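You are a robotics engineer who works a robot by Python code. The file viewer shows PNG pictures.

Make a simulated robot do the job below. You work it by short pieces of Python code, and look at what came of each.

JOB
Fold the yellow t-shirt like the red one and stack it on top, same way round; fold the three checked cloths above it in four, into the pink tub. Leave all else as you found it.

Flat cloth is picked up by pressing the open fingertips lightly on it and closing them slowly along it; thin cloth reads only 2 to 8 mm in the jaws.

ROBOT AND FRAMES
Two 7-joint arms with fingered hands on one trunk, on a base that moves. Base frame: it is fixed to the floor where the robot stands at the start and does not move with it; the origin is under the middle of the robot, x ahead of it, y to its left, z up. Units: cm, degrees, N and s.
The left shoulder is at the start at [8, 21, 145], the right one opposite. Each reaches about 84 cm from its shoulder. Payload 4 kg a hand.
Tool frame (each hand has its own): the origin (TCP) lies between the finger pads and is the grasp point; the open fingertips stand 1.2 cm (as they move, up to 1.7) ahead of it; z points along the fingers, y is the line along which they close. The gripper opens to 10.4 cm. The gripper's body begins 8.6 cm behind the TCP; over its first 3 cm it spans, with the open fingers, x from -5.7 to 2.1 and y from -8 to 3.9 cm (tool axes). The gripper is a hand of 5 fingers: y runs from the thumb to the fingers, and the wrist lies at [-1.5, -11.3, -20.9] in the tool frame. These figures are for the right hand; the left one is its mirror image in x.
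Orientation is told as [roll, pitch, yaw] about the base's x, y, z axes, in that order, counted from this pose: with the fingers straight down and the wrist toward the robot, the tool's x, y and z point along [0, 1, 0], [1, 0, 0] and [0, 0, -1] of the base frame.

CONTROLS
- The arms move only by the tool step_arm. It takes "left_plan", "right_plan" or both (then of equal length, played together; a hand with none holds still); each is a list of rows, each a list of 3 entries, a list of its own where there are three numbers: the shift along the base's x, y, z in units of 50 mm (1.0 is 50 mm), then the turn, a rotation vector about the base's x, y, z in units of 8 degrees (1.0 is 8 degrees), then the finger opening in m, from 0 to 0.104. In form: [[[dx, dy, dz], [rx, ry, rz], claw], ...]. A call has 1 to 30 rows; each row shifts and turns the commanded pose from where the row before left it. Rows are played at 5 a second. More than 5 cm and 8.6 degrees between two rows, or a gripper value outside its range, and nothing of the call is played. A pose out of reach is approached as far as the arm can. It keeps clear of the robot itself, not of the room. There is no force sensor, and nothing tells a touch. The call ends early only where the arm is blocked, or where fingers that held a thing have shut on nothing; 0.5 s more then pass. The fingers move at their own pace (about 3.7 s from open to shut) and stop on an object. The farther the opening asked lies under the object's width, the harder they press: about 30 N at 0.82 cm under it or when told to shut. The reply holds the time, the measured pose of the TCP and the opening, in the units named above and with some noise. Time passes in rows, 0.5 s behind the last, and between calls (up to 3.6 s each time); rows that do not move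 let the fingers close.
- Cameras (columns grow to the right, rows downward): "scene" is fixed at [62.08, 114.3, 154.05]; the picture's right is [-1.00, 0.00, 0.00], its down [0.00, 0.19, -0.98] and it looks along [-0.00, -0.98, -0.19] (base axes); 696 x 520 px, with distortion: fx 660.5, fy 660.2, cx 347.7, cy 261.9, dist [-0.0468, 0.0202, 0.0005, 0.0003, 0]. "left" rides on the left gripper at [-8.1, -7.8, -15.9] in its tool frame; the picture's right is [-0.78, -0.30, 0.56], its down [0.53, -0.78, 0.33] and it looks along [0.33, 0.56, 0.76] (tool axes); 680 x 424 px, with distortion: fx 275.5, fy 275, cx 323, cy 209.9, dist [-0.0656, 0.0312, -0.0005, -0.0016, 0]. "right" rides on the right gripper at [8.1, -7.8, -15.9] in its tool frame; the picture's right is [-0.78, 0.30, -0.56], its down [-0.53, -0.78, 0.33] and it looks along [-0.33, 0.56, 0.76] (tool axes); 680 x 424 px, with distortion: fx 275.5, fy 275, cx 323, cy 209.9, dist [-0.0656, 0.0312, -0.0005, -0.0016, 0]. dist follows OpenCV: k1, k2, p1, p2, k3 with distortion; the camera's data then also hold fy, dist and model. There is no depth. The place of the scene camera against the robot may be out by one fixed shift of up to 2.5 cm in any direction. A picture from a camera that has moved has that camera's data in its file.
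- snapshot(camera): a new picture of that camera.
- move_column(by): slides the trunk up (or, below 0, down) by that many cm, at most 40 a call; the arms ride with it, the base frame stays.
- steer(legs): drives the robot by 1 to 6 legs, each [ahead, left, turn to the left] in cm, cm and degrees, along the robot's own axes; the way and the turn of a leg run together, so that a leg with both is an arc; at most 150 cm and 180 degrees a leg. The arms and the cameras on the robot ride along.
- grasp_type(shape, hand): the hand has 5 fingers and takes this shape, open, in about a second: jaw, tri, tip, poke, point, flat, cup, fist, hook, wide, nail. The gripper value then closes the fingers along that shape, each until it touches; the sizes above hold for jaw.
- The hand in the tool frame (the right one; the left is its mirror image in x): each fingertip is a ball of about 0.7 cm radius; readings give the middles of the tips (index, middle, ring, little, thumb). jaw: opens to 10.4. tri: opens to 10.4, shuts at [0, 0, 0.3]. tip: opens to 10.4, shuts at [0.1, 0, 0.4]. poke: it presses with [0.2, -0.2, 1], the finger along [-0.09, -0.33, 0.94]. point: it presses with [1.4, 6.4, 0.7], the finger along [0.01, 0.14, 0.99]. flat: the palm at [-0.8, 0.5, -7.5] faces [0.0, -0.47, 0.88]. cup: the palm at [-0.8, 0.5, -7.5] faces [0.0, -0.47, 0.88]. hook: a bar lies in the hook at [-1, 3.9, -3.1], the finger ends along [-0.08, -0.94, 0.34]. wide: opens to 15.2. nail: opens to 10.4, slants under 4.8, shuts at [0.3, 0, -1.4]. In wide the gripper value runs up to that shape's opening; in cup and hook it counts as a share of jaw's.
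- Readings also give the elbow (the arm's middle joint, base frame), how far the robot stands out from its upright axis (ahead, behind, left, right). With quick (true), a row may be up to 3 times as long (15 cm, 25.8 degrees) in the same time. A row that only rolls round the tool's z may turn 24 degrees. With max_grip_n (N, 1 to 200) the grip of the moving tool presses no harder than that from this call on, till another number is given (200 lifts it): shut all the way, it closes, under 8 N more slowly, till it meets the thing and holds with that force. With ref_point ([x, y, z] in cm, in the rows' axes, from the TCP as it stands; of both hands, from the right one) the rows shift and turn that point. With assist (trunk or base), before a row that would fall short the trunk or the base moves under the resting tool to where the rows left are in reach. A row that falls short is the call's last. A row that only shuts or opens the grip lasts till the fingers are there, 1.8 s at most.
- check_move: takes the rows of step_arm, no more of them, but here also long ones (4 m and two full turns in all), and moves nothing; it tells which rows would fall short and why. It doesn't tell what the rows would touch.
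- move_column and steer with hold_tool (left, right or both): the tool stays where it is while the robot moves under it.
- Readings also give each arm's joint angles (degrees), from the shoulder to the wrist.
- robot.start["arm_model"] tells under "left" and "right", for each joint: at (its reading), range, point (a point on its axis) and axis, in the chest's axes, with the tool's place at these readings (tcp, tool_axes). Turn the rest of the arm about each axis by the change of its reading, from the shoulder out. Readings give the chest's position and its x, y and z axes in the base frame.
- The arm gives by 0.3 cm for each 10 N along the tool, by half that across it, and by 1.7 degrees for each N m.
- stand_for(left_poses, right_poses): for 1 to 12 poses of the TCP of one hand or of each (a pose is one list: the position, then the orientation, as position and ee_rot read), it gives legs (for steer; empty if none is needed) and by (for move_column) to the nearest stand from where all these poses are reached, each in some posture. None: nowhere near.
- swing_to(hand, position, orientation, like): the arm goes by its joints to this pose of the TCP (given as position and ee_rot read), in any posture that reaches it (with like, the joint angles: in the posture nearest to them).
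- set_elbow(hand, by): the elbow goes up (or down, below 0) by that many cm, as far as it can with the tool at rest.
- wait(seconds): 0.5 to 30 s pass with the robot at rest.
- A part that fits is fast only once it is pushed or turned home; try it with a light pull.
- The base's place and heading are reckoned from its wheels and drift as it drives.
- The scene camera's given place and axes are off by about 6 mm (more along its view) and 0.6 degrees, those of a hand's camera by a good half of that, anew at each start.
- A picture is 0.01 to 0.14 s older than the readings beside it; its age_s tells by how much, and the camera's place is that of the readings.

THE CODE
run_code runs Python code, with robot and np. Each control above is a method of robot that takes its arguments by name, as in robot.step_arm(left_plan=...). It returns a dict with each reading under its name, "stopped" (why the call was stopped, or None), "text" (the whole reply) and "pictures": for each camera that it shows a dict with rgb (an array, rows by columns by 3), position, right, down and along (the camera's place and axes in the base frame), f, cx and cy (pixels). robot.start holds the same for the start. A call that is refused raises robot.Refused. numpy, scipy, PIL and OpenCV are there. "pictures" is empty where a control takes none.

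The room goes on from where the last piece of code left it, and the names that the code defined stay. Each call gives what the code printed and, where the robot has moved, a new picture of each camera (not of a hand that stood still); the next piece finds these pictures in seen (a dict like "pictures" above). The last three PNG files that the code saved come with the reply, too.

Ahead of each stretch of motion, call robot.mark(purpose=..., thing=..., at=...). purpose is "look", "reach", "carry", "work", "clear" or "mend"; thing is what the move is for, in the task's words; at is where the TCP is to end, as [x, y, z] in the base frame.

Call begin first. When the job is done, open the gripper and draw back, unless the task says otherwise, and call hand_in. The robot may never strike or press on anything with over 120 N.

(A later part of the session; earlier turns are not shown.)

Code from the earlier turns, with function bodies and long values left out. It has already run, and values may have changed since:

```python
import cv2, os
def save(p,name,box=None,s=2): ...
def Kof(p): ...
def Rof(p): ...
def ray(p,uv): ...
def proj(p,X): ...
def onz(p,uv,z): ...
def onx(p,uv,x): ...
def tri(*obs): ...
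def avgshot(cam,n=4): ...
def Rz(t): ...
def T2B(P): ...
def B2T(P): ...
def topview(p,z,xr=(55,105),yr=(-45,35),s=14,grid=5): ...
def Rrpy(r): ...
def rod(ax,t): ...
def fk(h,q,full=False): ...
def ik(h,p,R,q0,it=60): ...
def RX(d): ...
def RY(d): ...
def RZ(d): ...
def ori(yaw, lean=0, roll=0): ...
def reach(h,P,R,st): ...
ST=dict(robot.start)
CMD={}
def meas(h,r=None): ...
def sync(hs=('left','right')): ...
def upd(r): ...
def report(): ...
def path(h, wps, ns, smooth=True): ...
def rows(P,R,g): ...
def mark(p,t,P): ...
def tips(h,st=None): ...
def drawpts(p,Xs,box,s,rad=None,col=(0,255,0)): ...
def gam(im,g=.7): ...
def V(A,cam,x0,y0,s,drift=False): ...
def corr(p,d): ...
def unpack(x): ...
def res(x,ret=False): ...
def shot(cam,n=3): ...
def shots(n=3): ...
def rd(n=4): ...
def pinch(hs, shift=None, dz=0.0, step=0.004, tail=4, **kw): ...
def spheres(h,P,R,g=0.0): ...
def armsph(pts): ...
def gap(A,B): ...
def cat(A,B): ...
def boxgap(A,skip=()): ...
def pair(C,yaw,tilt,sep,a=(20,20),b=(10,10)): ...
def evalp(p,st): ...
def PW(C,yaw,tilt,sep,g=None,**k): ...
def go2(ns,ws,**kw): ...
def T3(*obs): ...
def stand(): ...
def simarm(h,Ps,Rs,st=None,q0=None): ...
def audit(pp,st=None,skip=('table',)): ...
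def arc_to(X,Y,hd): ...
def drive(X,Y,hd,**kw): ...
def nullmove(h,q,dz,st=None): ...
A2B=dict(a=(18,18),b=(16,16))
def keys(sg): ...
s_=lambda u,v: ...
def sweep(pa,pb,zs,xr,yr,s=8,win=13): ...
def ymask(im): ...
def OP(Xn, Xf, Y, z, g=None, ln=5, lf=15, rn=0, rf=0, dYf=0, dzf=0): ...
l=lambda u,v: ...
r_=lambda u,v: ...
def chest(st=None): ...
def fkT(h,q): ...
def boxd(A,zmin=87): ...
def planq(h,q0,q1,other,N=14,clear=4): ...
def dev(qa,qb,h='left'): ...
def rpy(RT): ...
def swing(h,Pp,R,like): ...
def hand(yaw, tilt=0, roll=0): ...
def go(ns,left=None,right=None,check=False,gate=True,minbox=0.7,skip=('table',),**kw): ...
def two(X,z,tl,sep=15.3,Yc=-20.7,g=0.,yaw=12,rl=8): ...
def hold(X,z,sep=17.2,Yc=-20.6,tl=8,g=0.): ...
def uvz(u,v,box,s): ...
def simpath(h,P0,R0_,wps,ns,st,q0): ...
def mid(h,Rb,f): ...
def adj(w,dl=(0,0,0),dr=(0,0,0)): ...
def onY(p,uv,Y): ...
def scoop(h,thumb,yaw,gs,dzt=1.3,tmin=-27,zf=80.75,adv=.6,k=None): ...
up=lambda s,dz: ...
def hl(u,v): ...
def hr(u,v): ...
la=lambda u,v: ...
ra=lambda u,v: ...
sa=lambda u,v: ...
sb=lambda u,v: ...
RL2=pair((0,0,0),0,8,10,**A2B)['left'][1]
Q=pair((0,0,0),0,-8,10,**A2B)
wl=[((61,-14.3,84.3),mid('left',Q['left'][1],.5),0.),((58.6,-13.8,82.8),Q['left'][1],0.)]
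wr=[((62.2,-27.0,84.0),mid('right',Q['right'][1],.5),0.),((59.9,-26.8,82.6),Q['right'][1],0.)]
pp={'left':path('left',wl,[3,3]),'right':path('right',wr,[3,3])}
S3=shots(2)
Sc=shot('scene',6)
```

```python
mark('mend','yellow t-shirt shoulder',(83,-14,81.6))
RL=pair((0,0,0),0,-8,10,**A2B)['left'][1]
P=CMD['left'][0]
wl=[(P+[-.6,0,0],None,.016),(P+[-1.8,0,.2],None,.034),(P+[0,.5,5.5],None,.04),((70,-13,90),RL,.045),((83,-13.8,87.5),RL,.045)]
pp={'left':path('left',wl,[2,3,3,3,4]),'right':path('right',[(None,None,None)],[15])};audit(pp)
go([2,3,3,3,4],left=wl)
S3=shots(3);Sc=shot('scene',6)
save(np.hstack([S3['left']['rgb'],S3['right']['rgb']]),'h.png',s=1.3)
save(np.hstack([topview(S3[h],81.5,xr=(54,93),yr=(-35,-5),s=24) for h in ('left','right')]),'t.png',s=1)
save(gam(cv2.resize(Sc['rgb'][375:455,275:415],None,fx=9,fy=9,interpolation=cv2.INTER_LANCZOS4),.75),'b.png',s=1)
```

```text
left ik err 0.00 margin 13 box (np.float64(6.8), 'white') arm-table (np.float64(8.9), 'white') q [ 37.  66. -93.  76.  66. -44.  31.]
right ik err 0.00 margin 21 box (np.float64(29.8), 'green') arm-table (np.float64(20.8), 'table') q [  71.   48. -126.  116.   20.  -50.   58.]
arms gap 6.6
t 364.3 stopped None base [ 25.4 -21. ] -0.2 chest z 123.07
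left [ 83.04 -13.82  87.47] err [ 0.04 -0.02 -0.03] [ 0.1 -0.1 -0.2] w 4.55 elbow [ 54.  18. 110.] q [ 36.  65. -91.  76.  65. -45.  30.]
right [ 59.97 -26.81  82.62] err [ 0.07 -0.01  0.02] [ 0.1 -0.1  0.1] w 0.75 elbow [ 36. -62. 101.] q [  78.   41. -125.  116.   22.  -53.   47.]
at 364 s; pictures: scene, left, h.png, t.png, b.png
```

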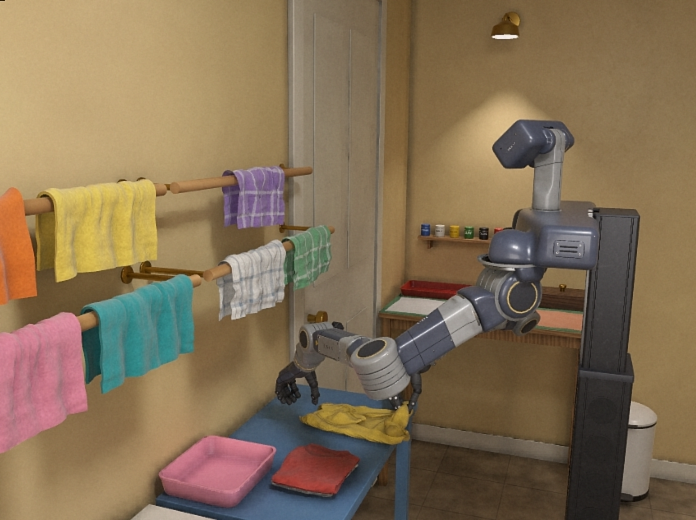

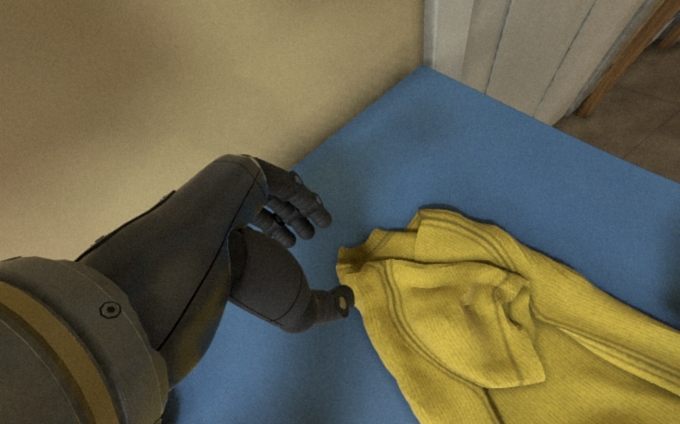

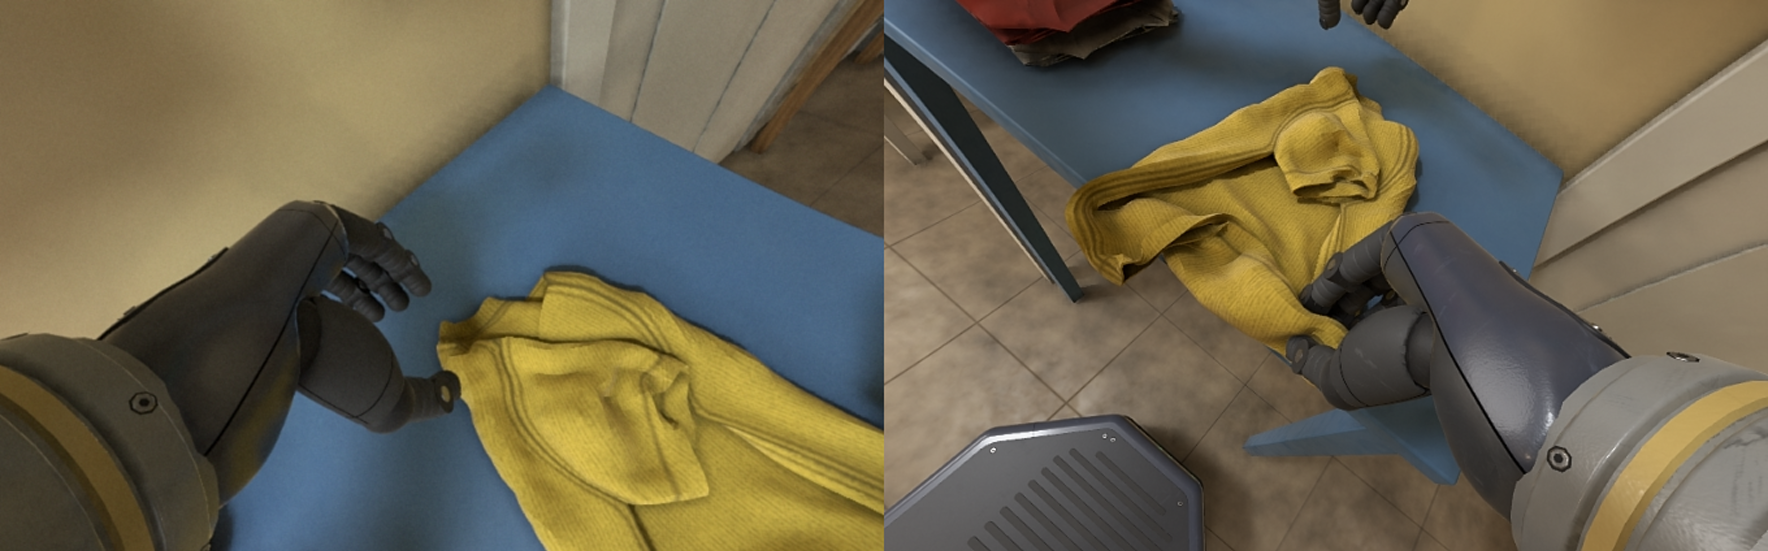

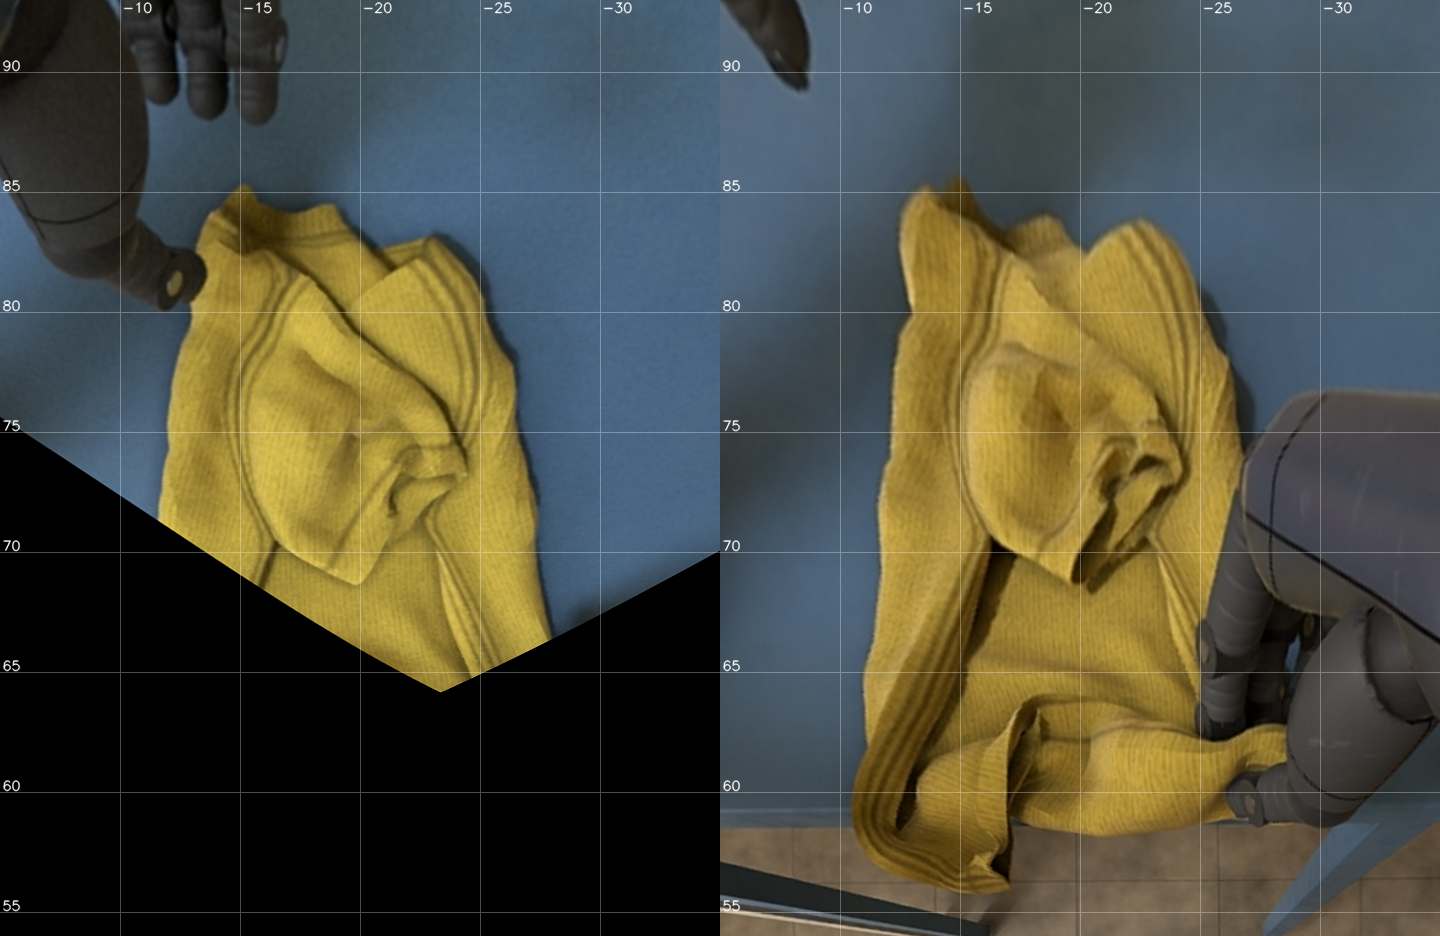

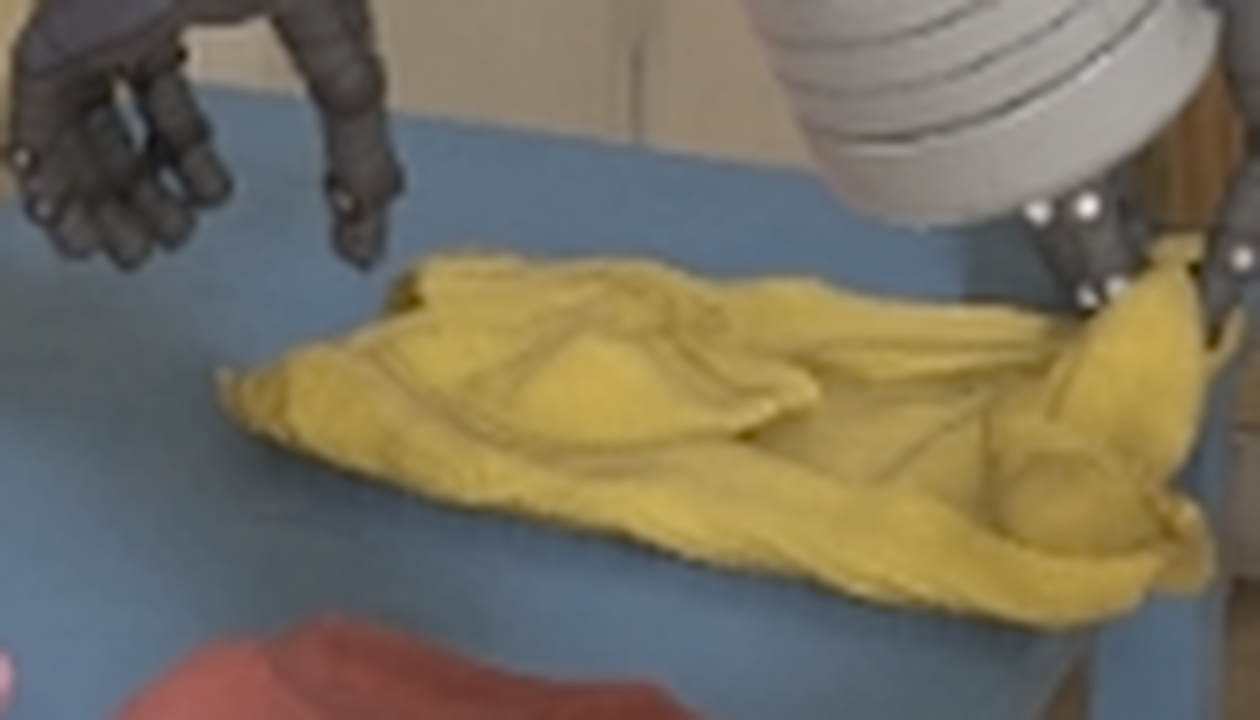

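```python
gs=np.linspace(4.6,1.4,9)
SL=scoop('left',(80.7,-14.0),0,gs,adv=.3,dzt=.6,zf=80.7)
print([(s[0].round(1),s[3],s[4].round(1)) for s in (SL[0],SL[-1])])
go([2,3],left=[up(SL[0],3.2),SL[0][:3]])
wl=[s[:3] for s in SL[1:]]+[(SL[-1][0]+[-.4,0,.1],SL[-1][1],0.),(SL[-1][0]+[-.4,0,.1],SL[-1][1],0.)]
go([1]*8+[3,2],left=wl,max_grip_n=14,smooth=False)
print(ST['left_fingertips'])
S3=shots(2)
save(np.hstack([S3['left']['rgb'][150:424,250:550],S3['right']['rgb'][0:274,200:500]]),'h.png',s=2.9)
```

```text
[(array([ 83.6, -14.8,  81.5]), np.float64(-6.5), array([ 86.8, -14.8,  80.7])), (array([ 82.4, -14.4,  81.5]), np.float64(-8.0), array([ 84. , -13.9,  80.7]))]
t 365.6 stopped None base [ 25.4 -21. ] -0.2 chest z 123.1
left [ 83.76 -14.9   81.7 ] err [ 0.12 -0.06  0.23] [ 0.1 -0.5 -0.2] w 4.55 elbow [ 54.  16. 108.] q [ 33.  59. -93.  68.  61. -37.  28.]
right [ 59.94 -26.83  82.62] err [ 0.04 -0.03  0.02] [ 0.1 -0.1  0.1] w 0.75 elbow [ 36. -62. 101.] q [  78.   41. -125.  116.   22.  -53.   47.]
t 368.6 stopped None base [ 25.4 -21. ] -0.2 chest z 123.09
left [ 82.18 -14.45  81.63] err [ 0.16 -0.08  0.06] [ 0.1 -0.2 -0. ] w 0.57 elbow [ 53.  16. 107.] q [ 35.  58. -94.  71.  60. -39.  29.]
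right [ 59.98 -26.81  82.6 ] err [ 0.08 -0.01  0.  ] [ 0.1 -0.1  0.1] w 0.75 elbow [ 36. -62. 101.] q [  78.   41. -125.  116.   22.  -53.   47.]
[[-0.55, 0.9, 0.39], [1.08, 0.99, 0.26], [2.72, 0.58, -0.07], [4.29, 0.83, -1.23], [-0.12, -0.34, 0.03]]
at 369 s; pictures: scene, left, h.png
```

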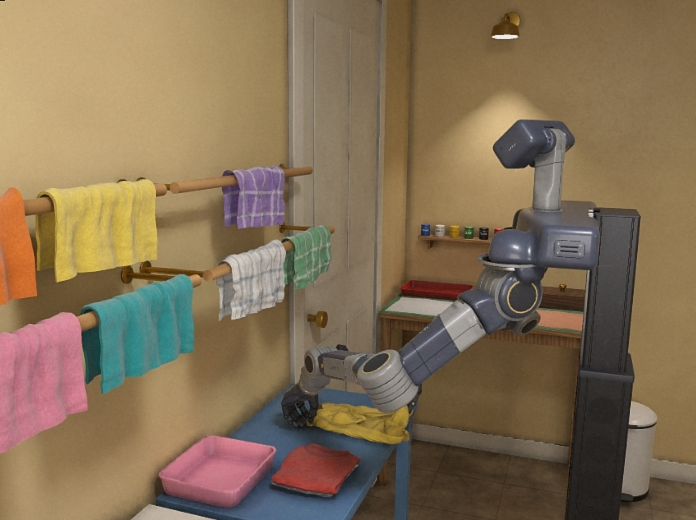

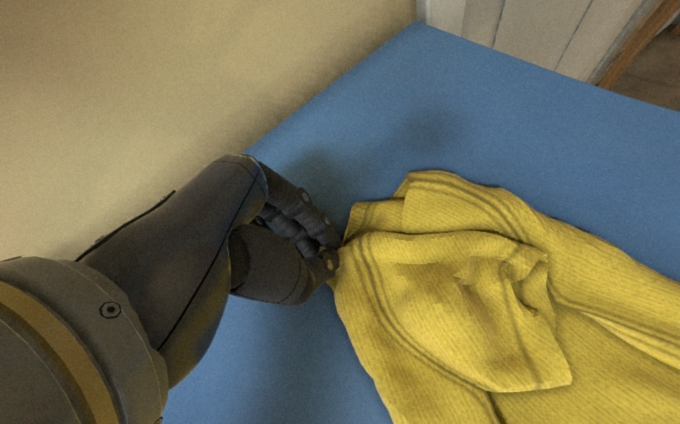

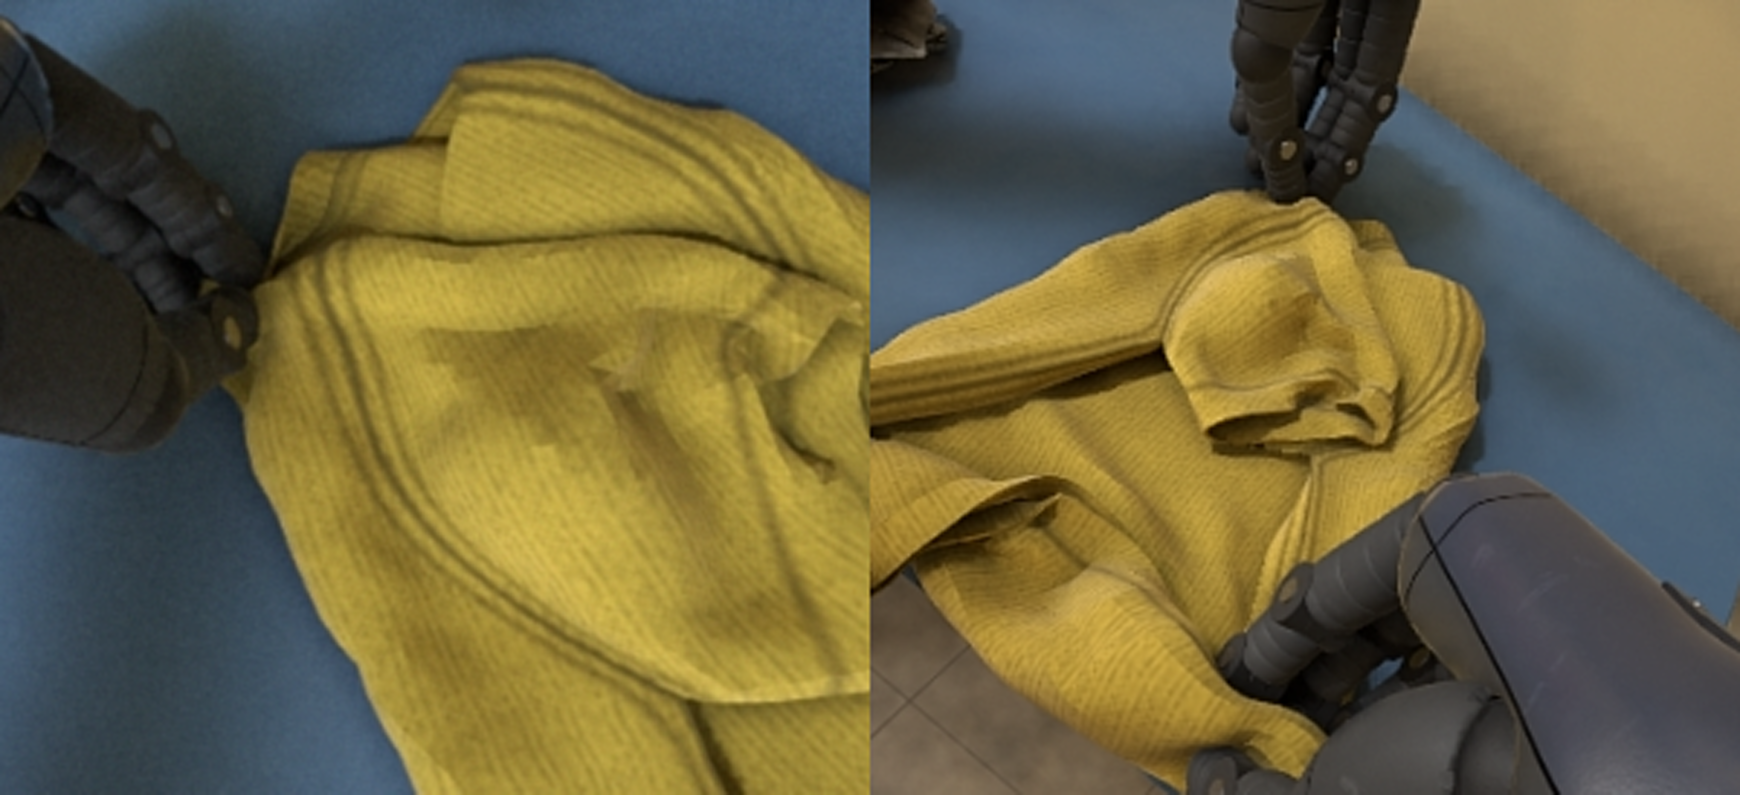

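```python
P=CMD['left'][0]
try: go([3],left=[(P+[1.2,0,2.2],None,0.)])
except RuntimeError as e: print(e);sync()
print(ST['left_fingertips'])
S3=shots(2);Sc=shot('scene',6)
save(np.hstack([S3['left']['rgb'][150:424,250:550],S3['right']['rgb'][0:274,200:500]]),'h.png',s=2.9)
save(gam(cv2.resize(Sc['rgb'][385:445,275:365],None,fx=12,fy=12,interpolation=cv2.INTER_LANCZOS4),.75),'b.png',s=1)
```

```text
t 369.7 stopped None base [ 25.4 -21. ] -0.2 chest z 123.09
left [ 83.23 -14.44  83.66] err [ 0.01 -0.07 -0.11] [ 0.1  0.  -0. ] w 0.31 elbow [ 54.  16. 108.] q [ 34.  60. -91.  71.  63. -42.  28.]
right [ 59.99 -26.82  82.6 ] err [ 0.09 -0.02  0.  ] [ 0.1 -0.1  0.1] w 0.75 elbow [ 36. -62. 101.] q [  78.   41. -125.  116.   22.  -53.   47.]
[[-0.57, 0.82, 0.36], [1.06, 0.88, 0.43], [2.72, 0.41, 0.1], [4.22, 0.52, -1.17], [0.07, -0.39, 0.1]]
at 370 s; pictures: scene, left, h.png, b.png
```

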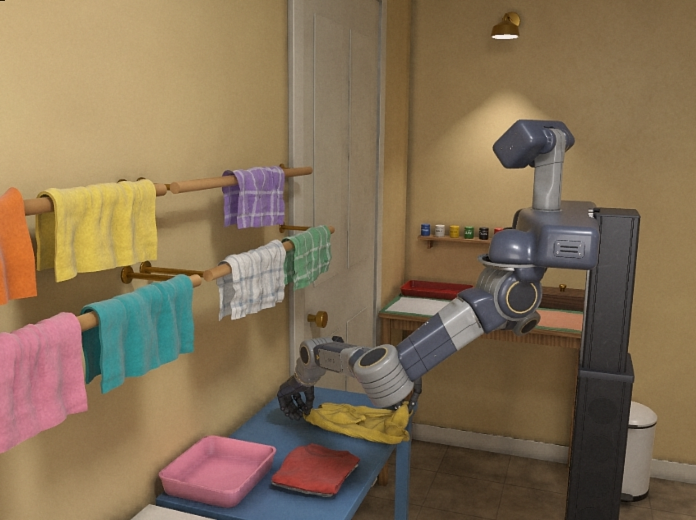

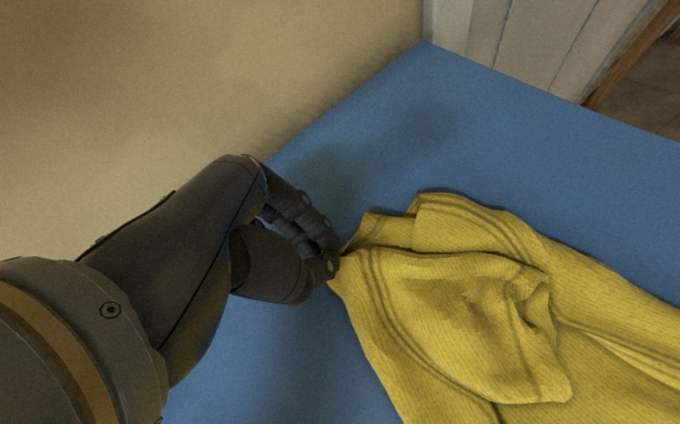

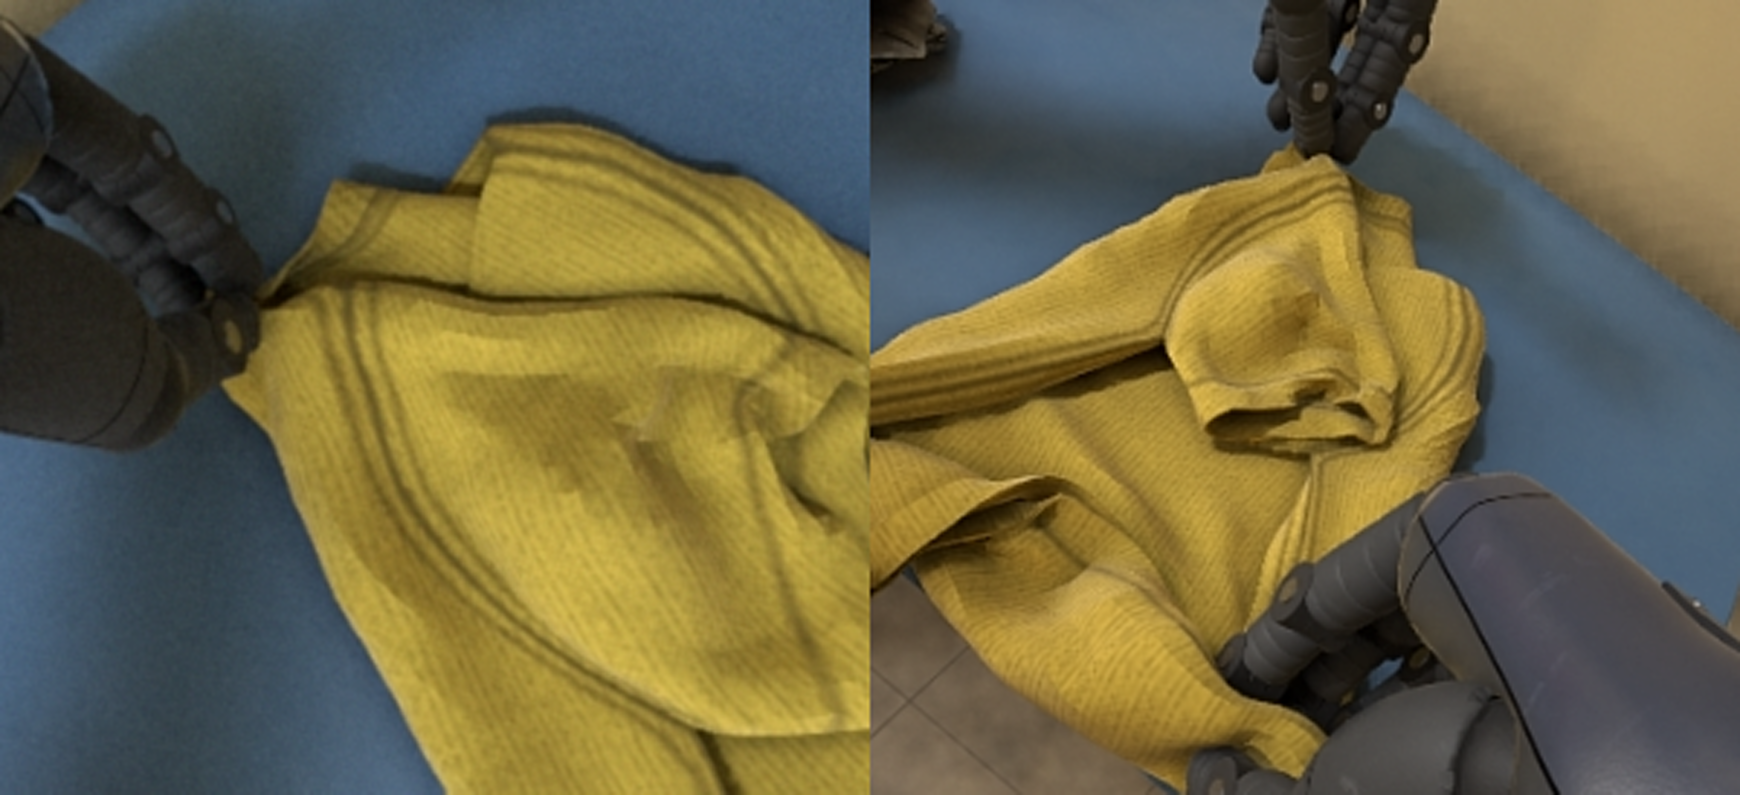

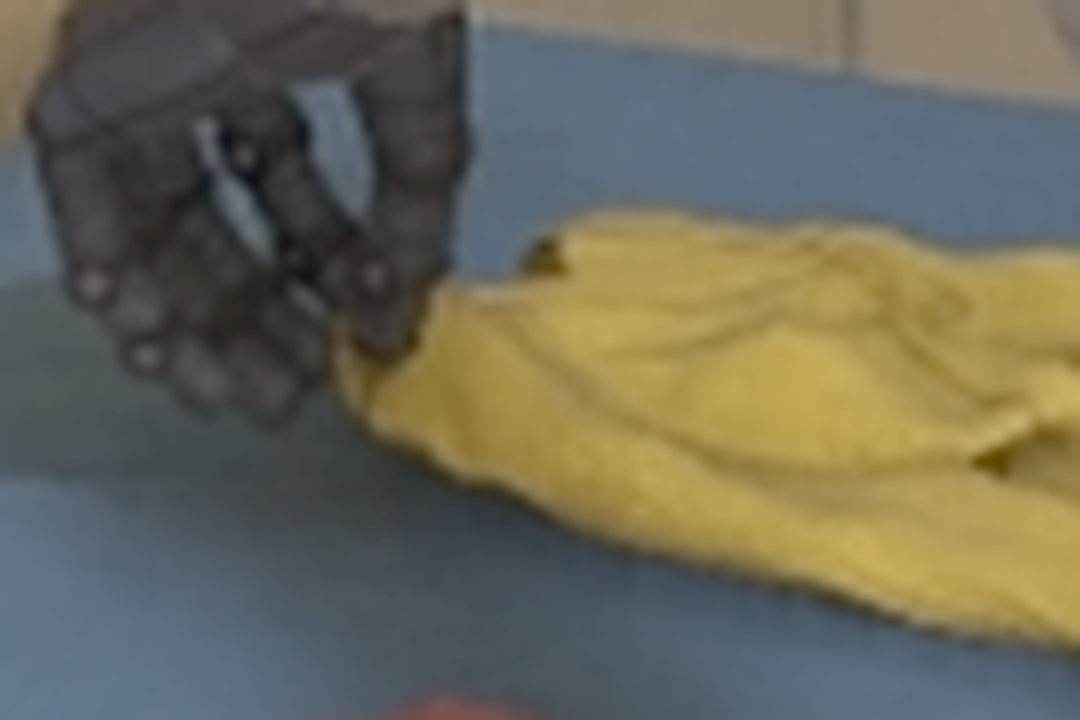

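```python
mark('mend','yellow t-shirt',(92,-17.5,82.3))
Q=pair((0,0,0),0,0,10,**A2B)
wl=[((87.0,-15.6,82.8),None,0.),((92.0,-17.5,82.4),None,0.)]
wr=[((60.3,-26.8,83.2),mid('right',Q['right'][1],.4),0.),((63.0,-26.8,82.8),Q['right'][1],0.)]
pp={'left':path('left',wl,[4,5]),'right':path('right',wr,[4,5])};audit(pp)
try: go([4,5],left=wl,right=wr)
except RuntimeError as e: print(e);sync()
S3=shots(3);Sc=shot('scene',6)
save(np.hstack([S3['left']['rgb'],S3['right']['rgb']]),'h.png',s=1.3)
save(np.hstack([topview(S3[h],81.5,xr=(56,97),yr=(-35,-5),s=23) for h in ('left','right')]),'t.png',s=1)
save(gam(cv2.resize(Sc['rgb'][375:455,265:415],None,fx=9,fy=9,interpolation=cv2.INTER_LANCZOS4),.75),'b.png',s=1)
```

```text
left ik err 0.00 margin 36 box (np.float64(1.1), 'wall') arm-table (np.float64(9.1), 'white') q [ 12.  62. -77.  38.  77. -40.   7.]
right ik err 0.00 margin 19 box (np.float64(29.2), 'green') arm-table (np.float64(19.8), 'table') q [  72.   46. -126.  114.   11.  -45.   58.]
arms gap 18.5
t 372.4 stopped None base [ 25.4 -21. ] -0.2 chest z 123.17
left [ 92.1  -17.6   82.38] err [ 0.1  -0.1  -0.02] [ 0.   0.  -0.1] w 0.0 elbow [ 59.   7. 110.] q [ 12.  64. -80.  37.  80. -39.   7.]
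right [ 63.03 -26.78  82.8 ] err [0.03 0.02 0.  ] [0.1 0.3 0.1] w 0.75 elbow [ 35. -62. 101.] q [  79.   40. -125.  114.   14.  -47.   47.]
at 372 s; pictures: scene, right, left, h.png, t.png, b.png
```

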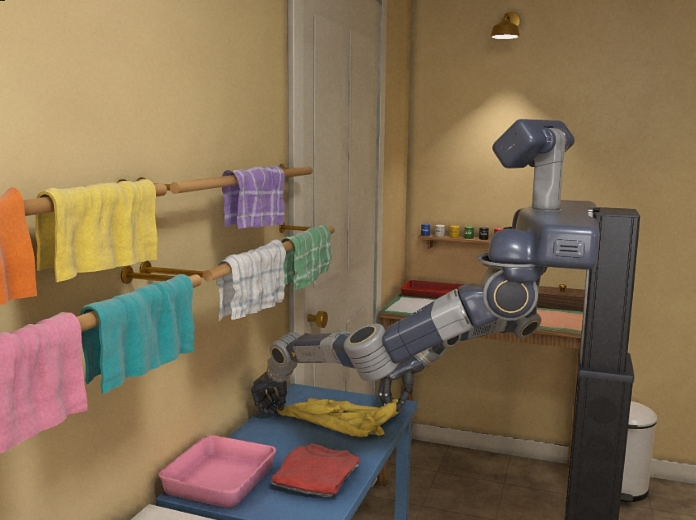

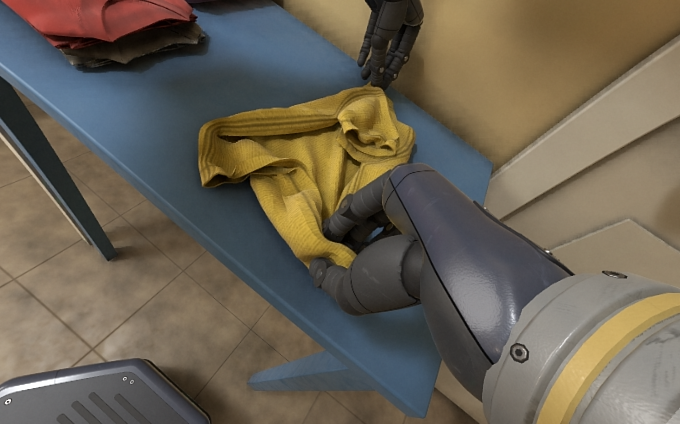

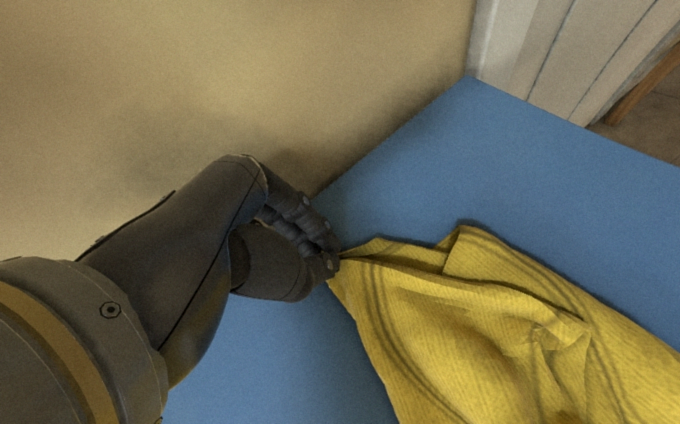

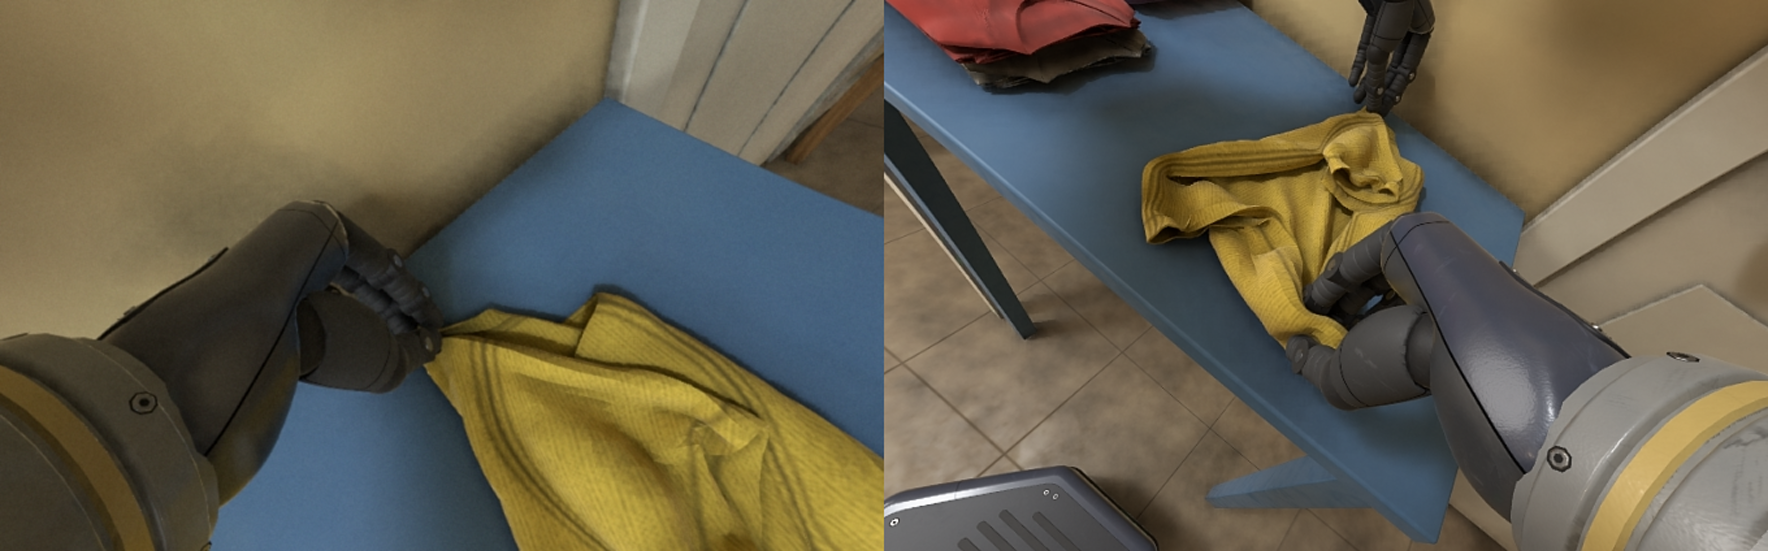

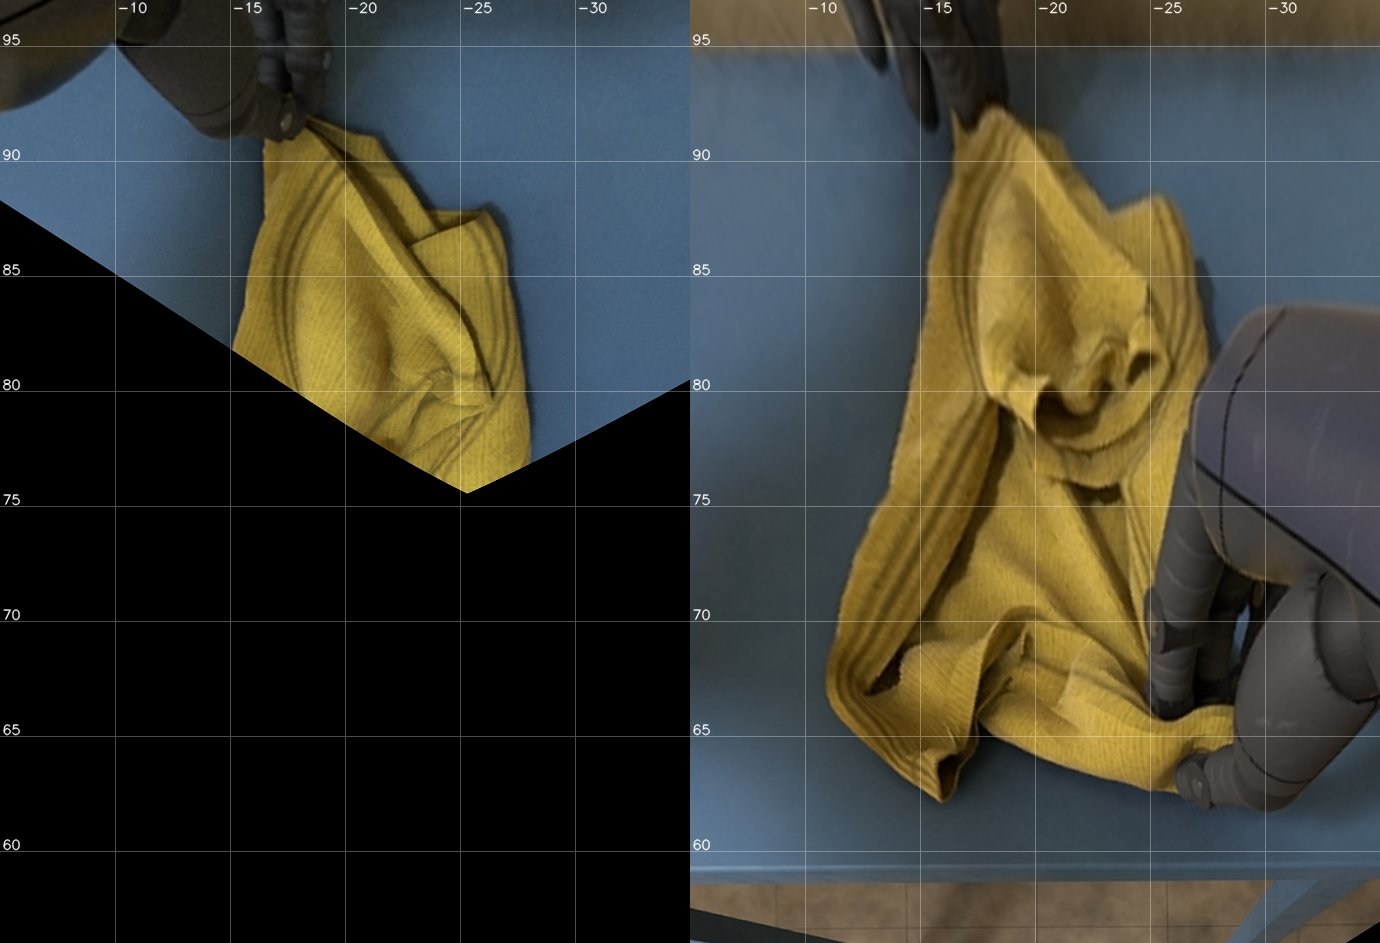

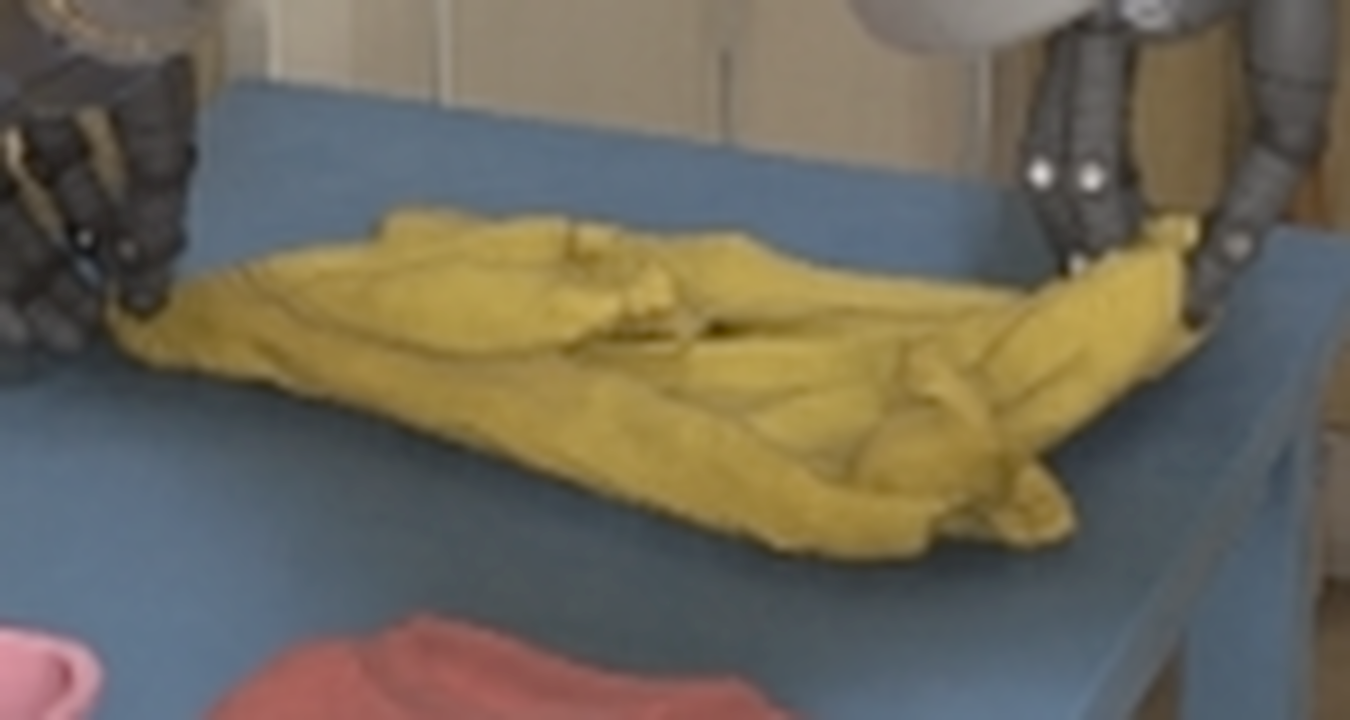

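```python
mark('mend','yellow t-shirt hem',(60,-21,82))
P=CMD['right'][0]
RRs=pair((0,0,0),0,-5,10,a=(8,8),b=(6,6))['right'][1]
wr=[(P+[-.6,0,-.3],None,.016),(P+[-3.0,0,-.4],None,.03),(P+[-4.0,.5,.3],None,.03),(P+[-2,2,5.5],None,.03),((68,-21.5,88.5),RRs,.03)]
pp={'right':path('right',wr,[2,3,1,3,3]),'left':path('left',[(None,None,None)],[12])};audit(pp)
go([2,3,1,3,3],right=wr)
S3=shots(3);Sc=shot('scene',6)
save(np.hstack([S3['left']['rgb'],S3['right']['rgb']]),'h.png',s=1.3)
save(np.hstack([topview(S3[h],81.5,xr=(56,97),yr=(-35,-5),s=23) for h in ('left','right')]),'t.png',s=1)
save(gam(cv2.resize(Sc['rgb'][375:455,265:415],None,fx=9,fy=9,interpolation=cv2.INTER_LANCZOS4),.75),'b.png',s=1)
```

```text
right ik err 0.00 margin 11 box (np.float64(20.1), 'green') arm-table (np.float64(19.7), 'table') q [ 30.  43. -87. 107.  19. -82.  62.]
left ik err 0.00 margin 36 box (np.float64(1.1), 'wall') arm-table (np.float64(9.0), 'white') q [ 12.  62. -76.  38.  76. -40.   7.]
arms gap 11.3
t 375.4 stopped None base [ 25.4 -21. ] -0.2 chest z 123.14
left [ 92.07 -17.56  82.41] err [ 0.07 -0.06  0.01] [ 0.  -0.1 -0. ] w 0.0 elbow [ 59.   7. 110.] q [ 12.  64. -80.  37.  80. -39.   7.]
right [ 68.03 -21.5   88.5 ] err [ 0.03 -0.    0.  ] [ 0.1  0.3 -0.1] w 3.04 elbow [ 46. -51.  98.] q [ 28.  32. -76. 107.  12. -86.  51.]
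at 377 s; pictures: scene, right, h.png, t.png, b.png
```

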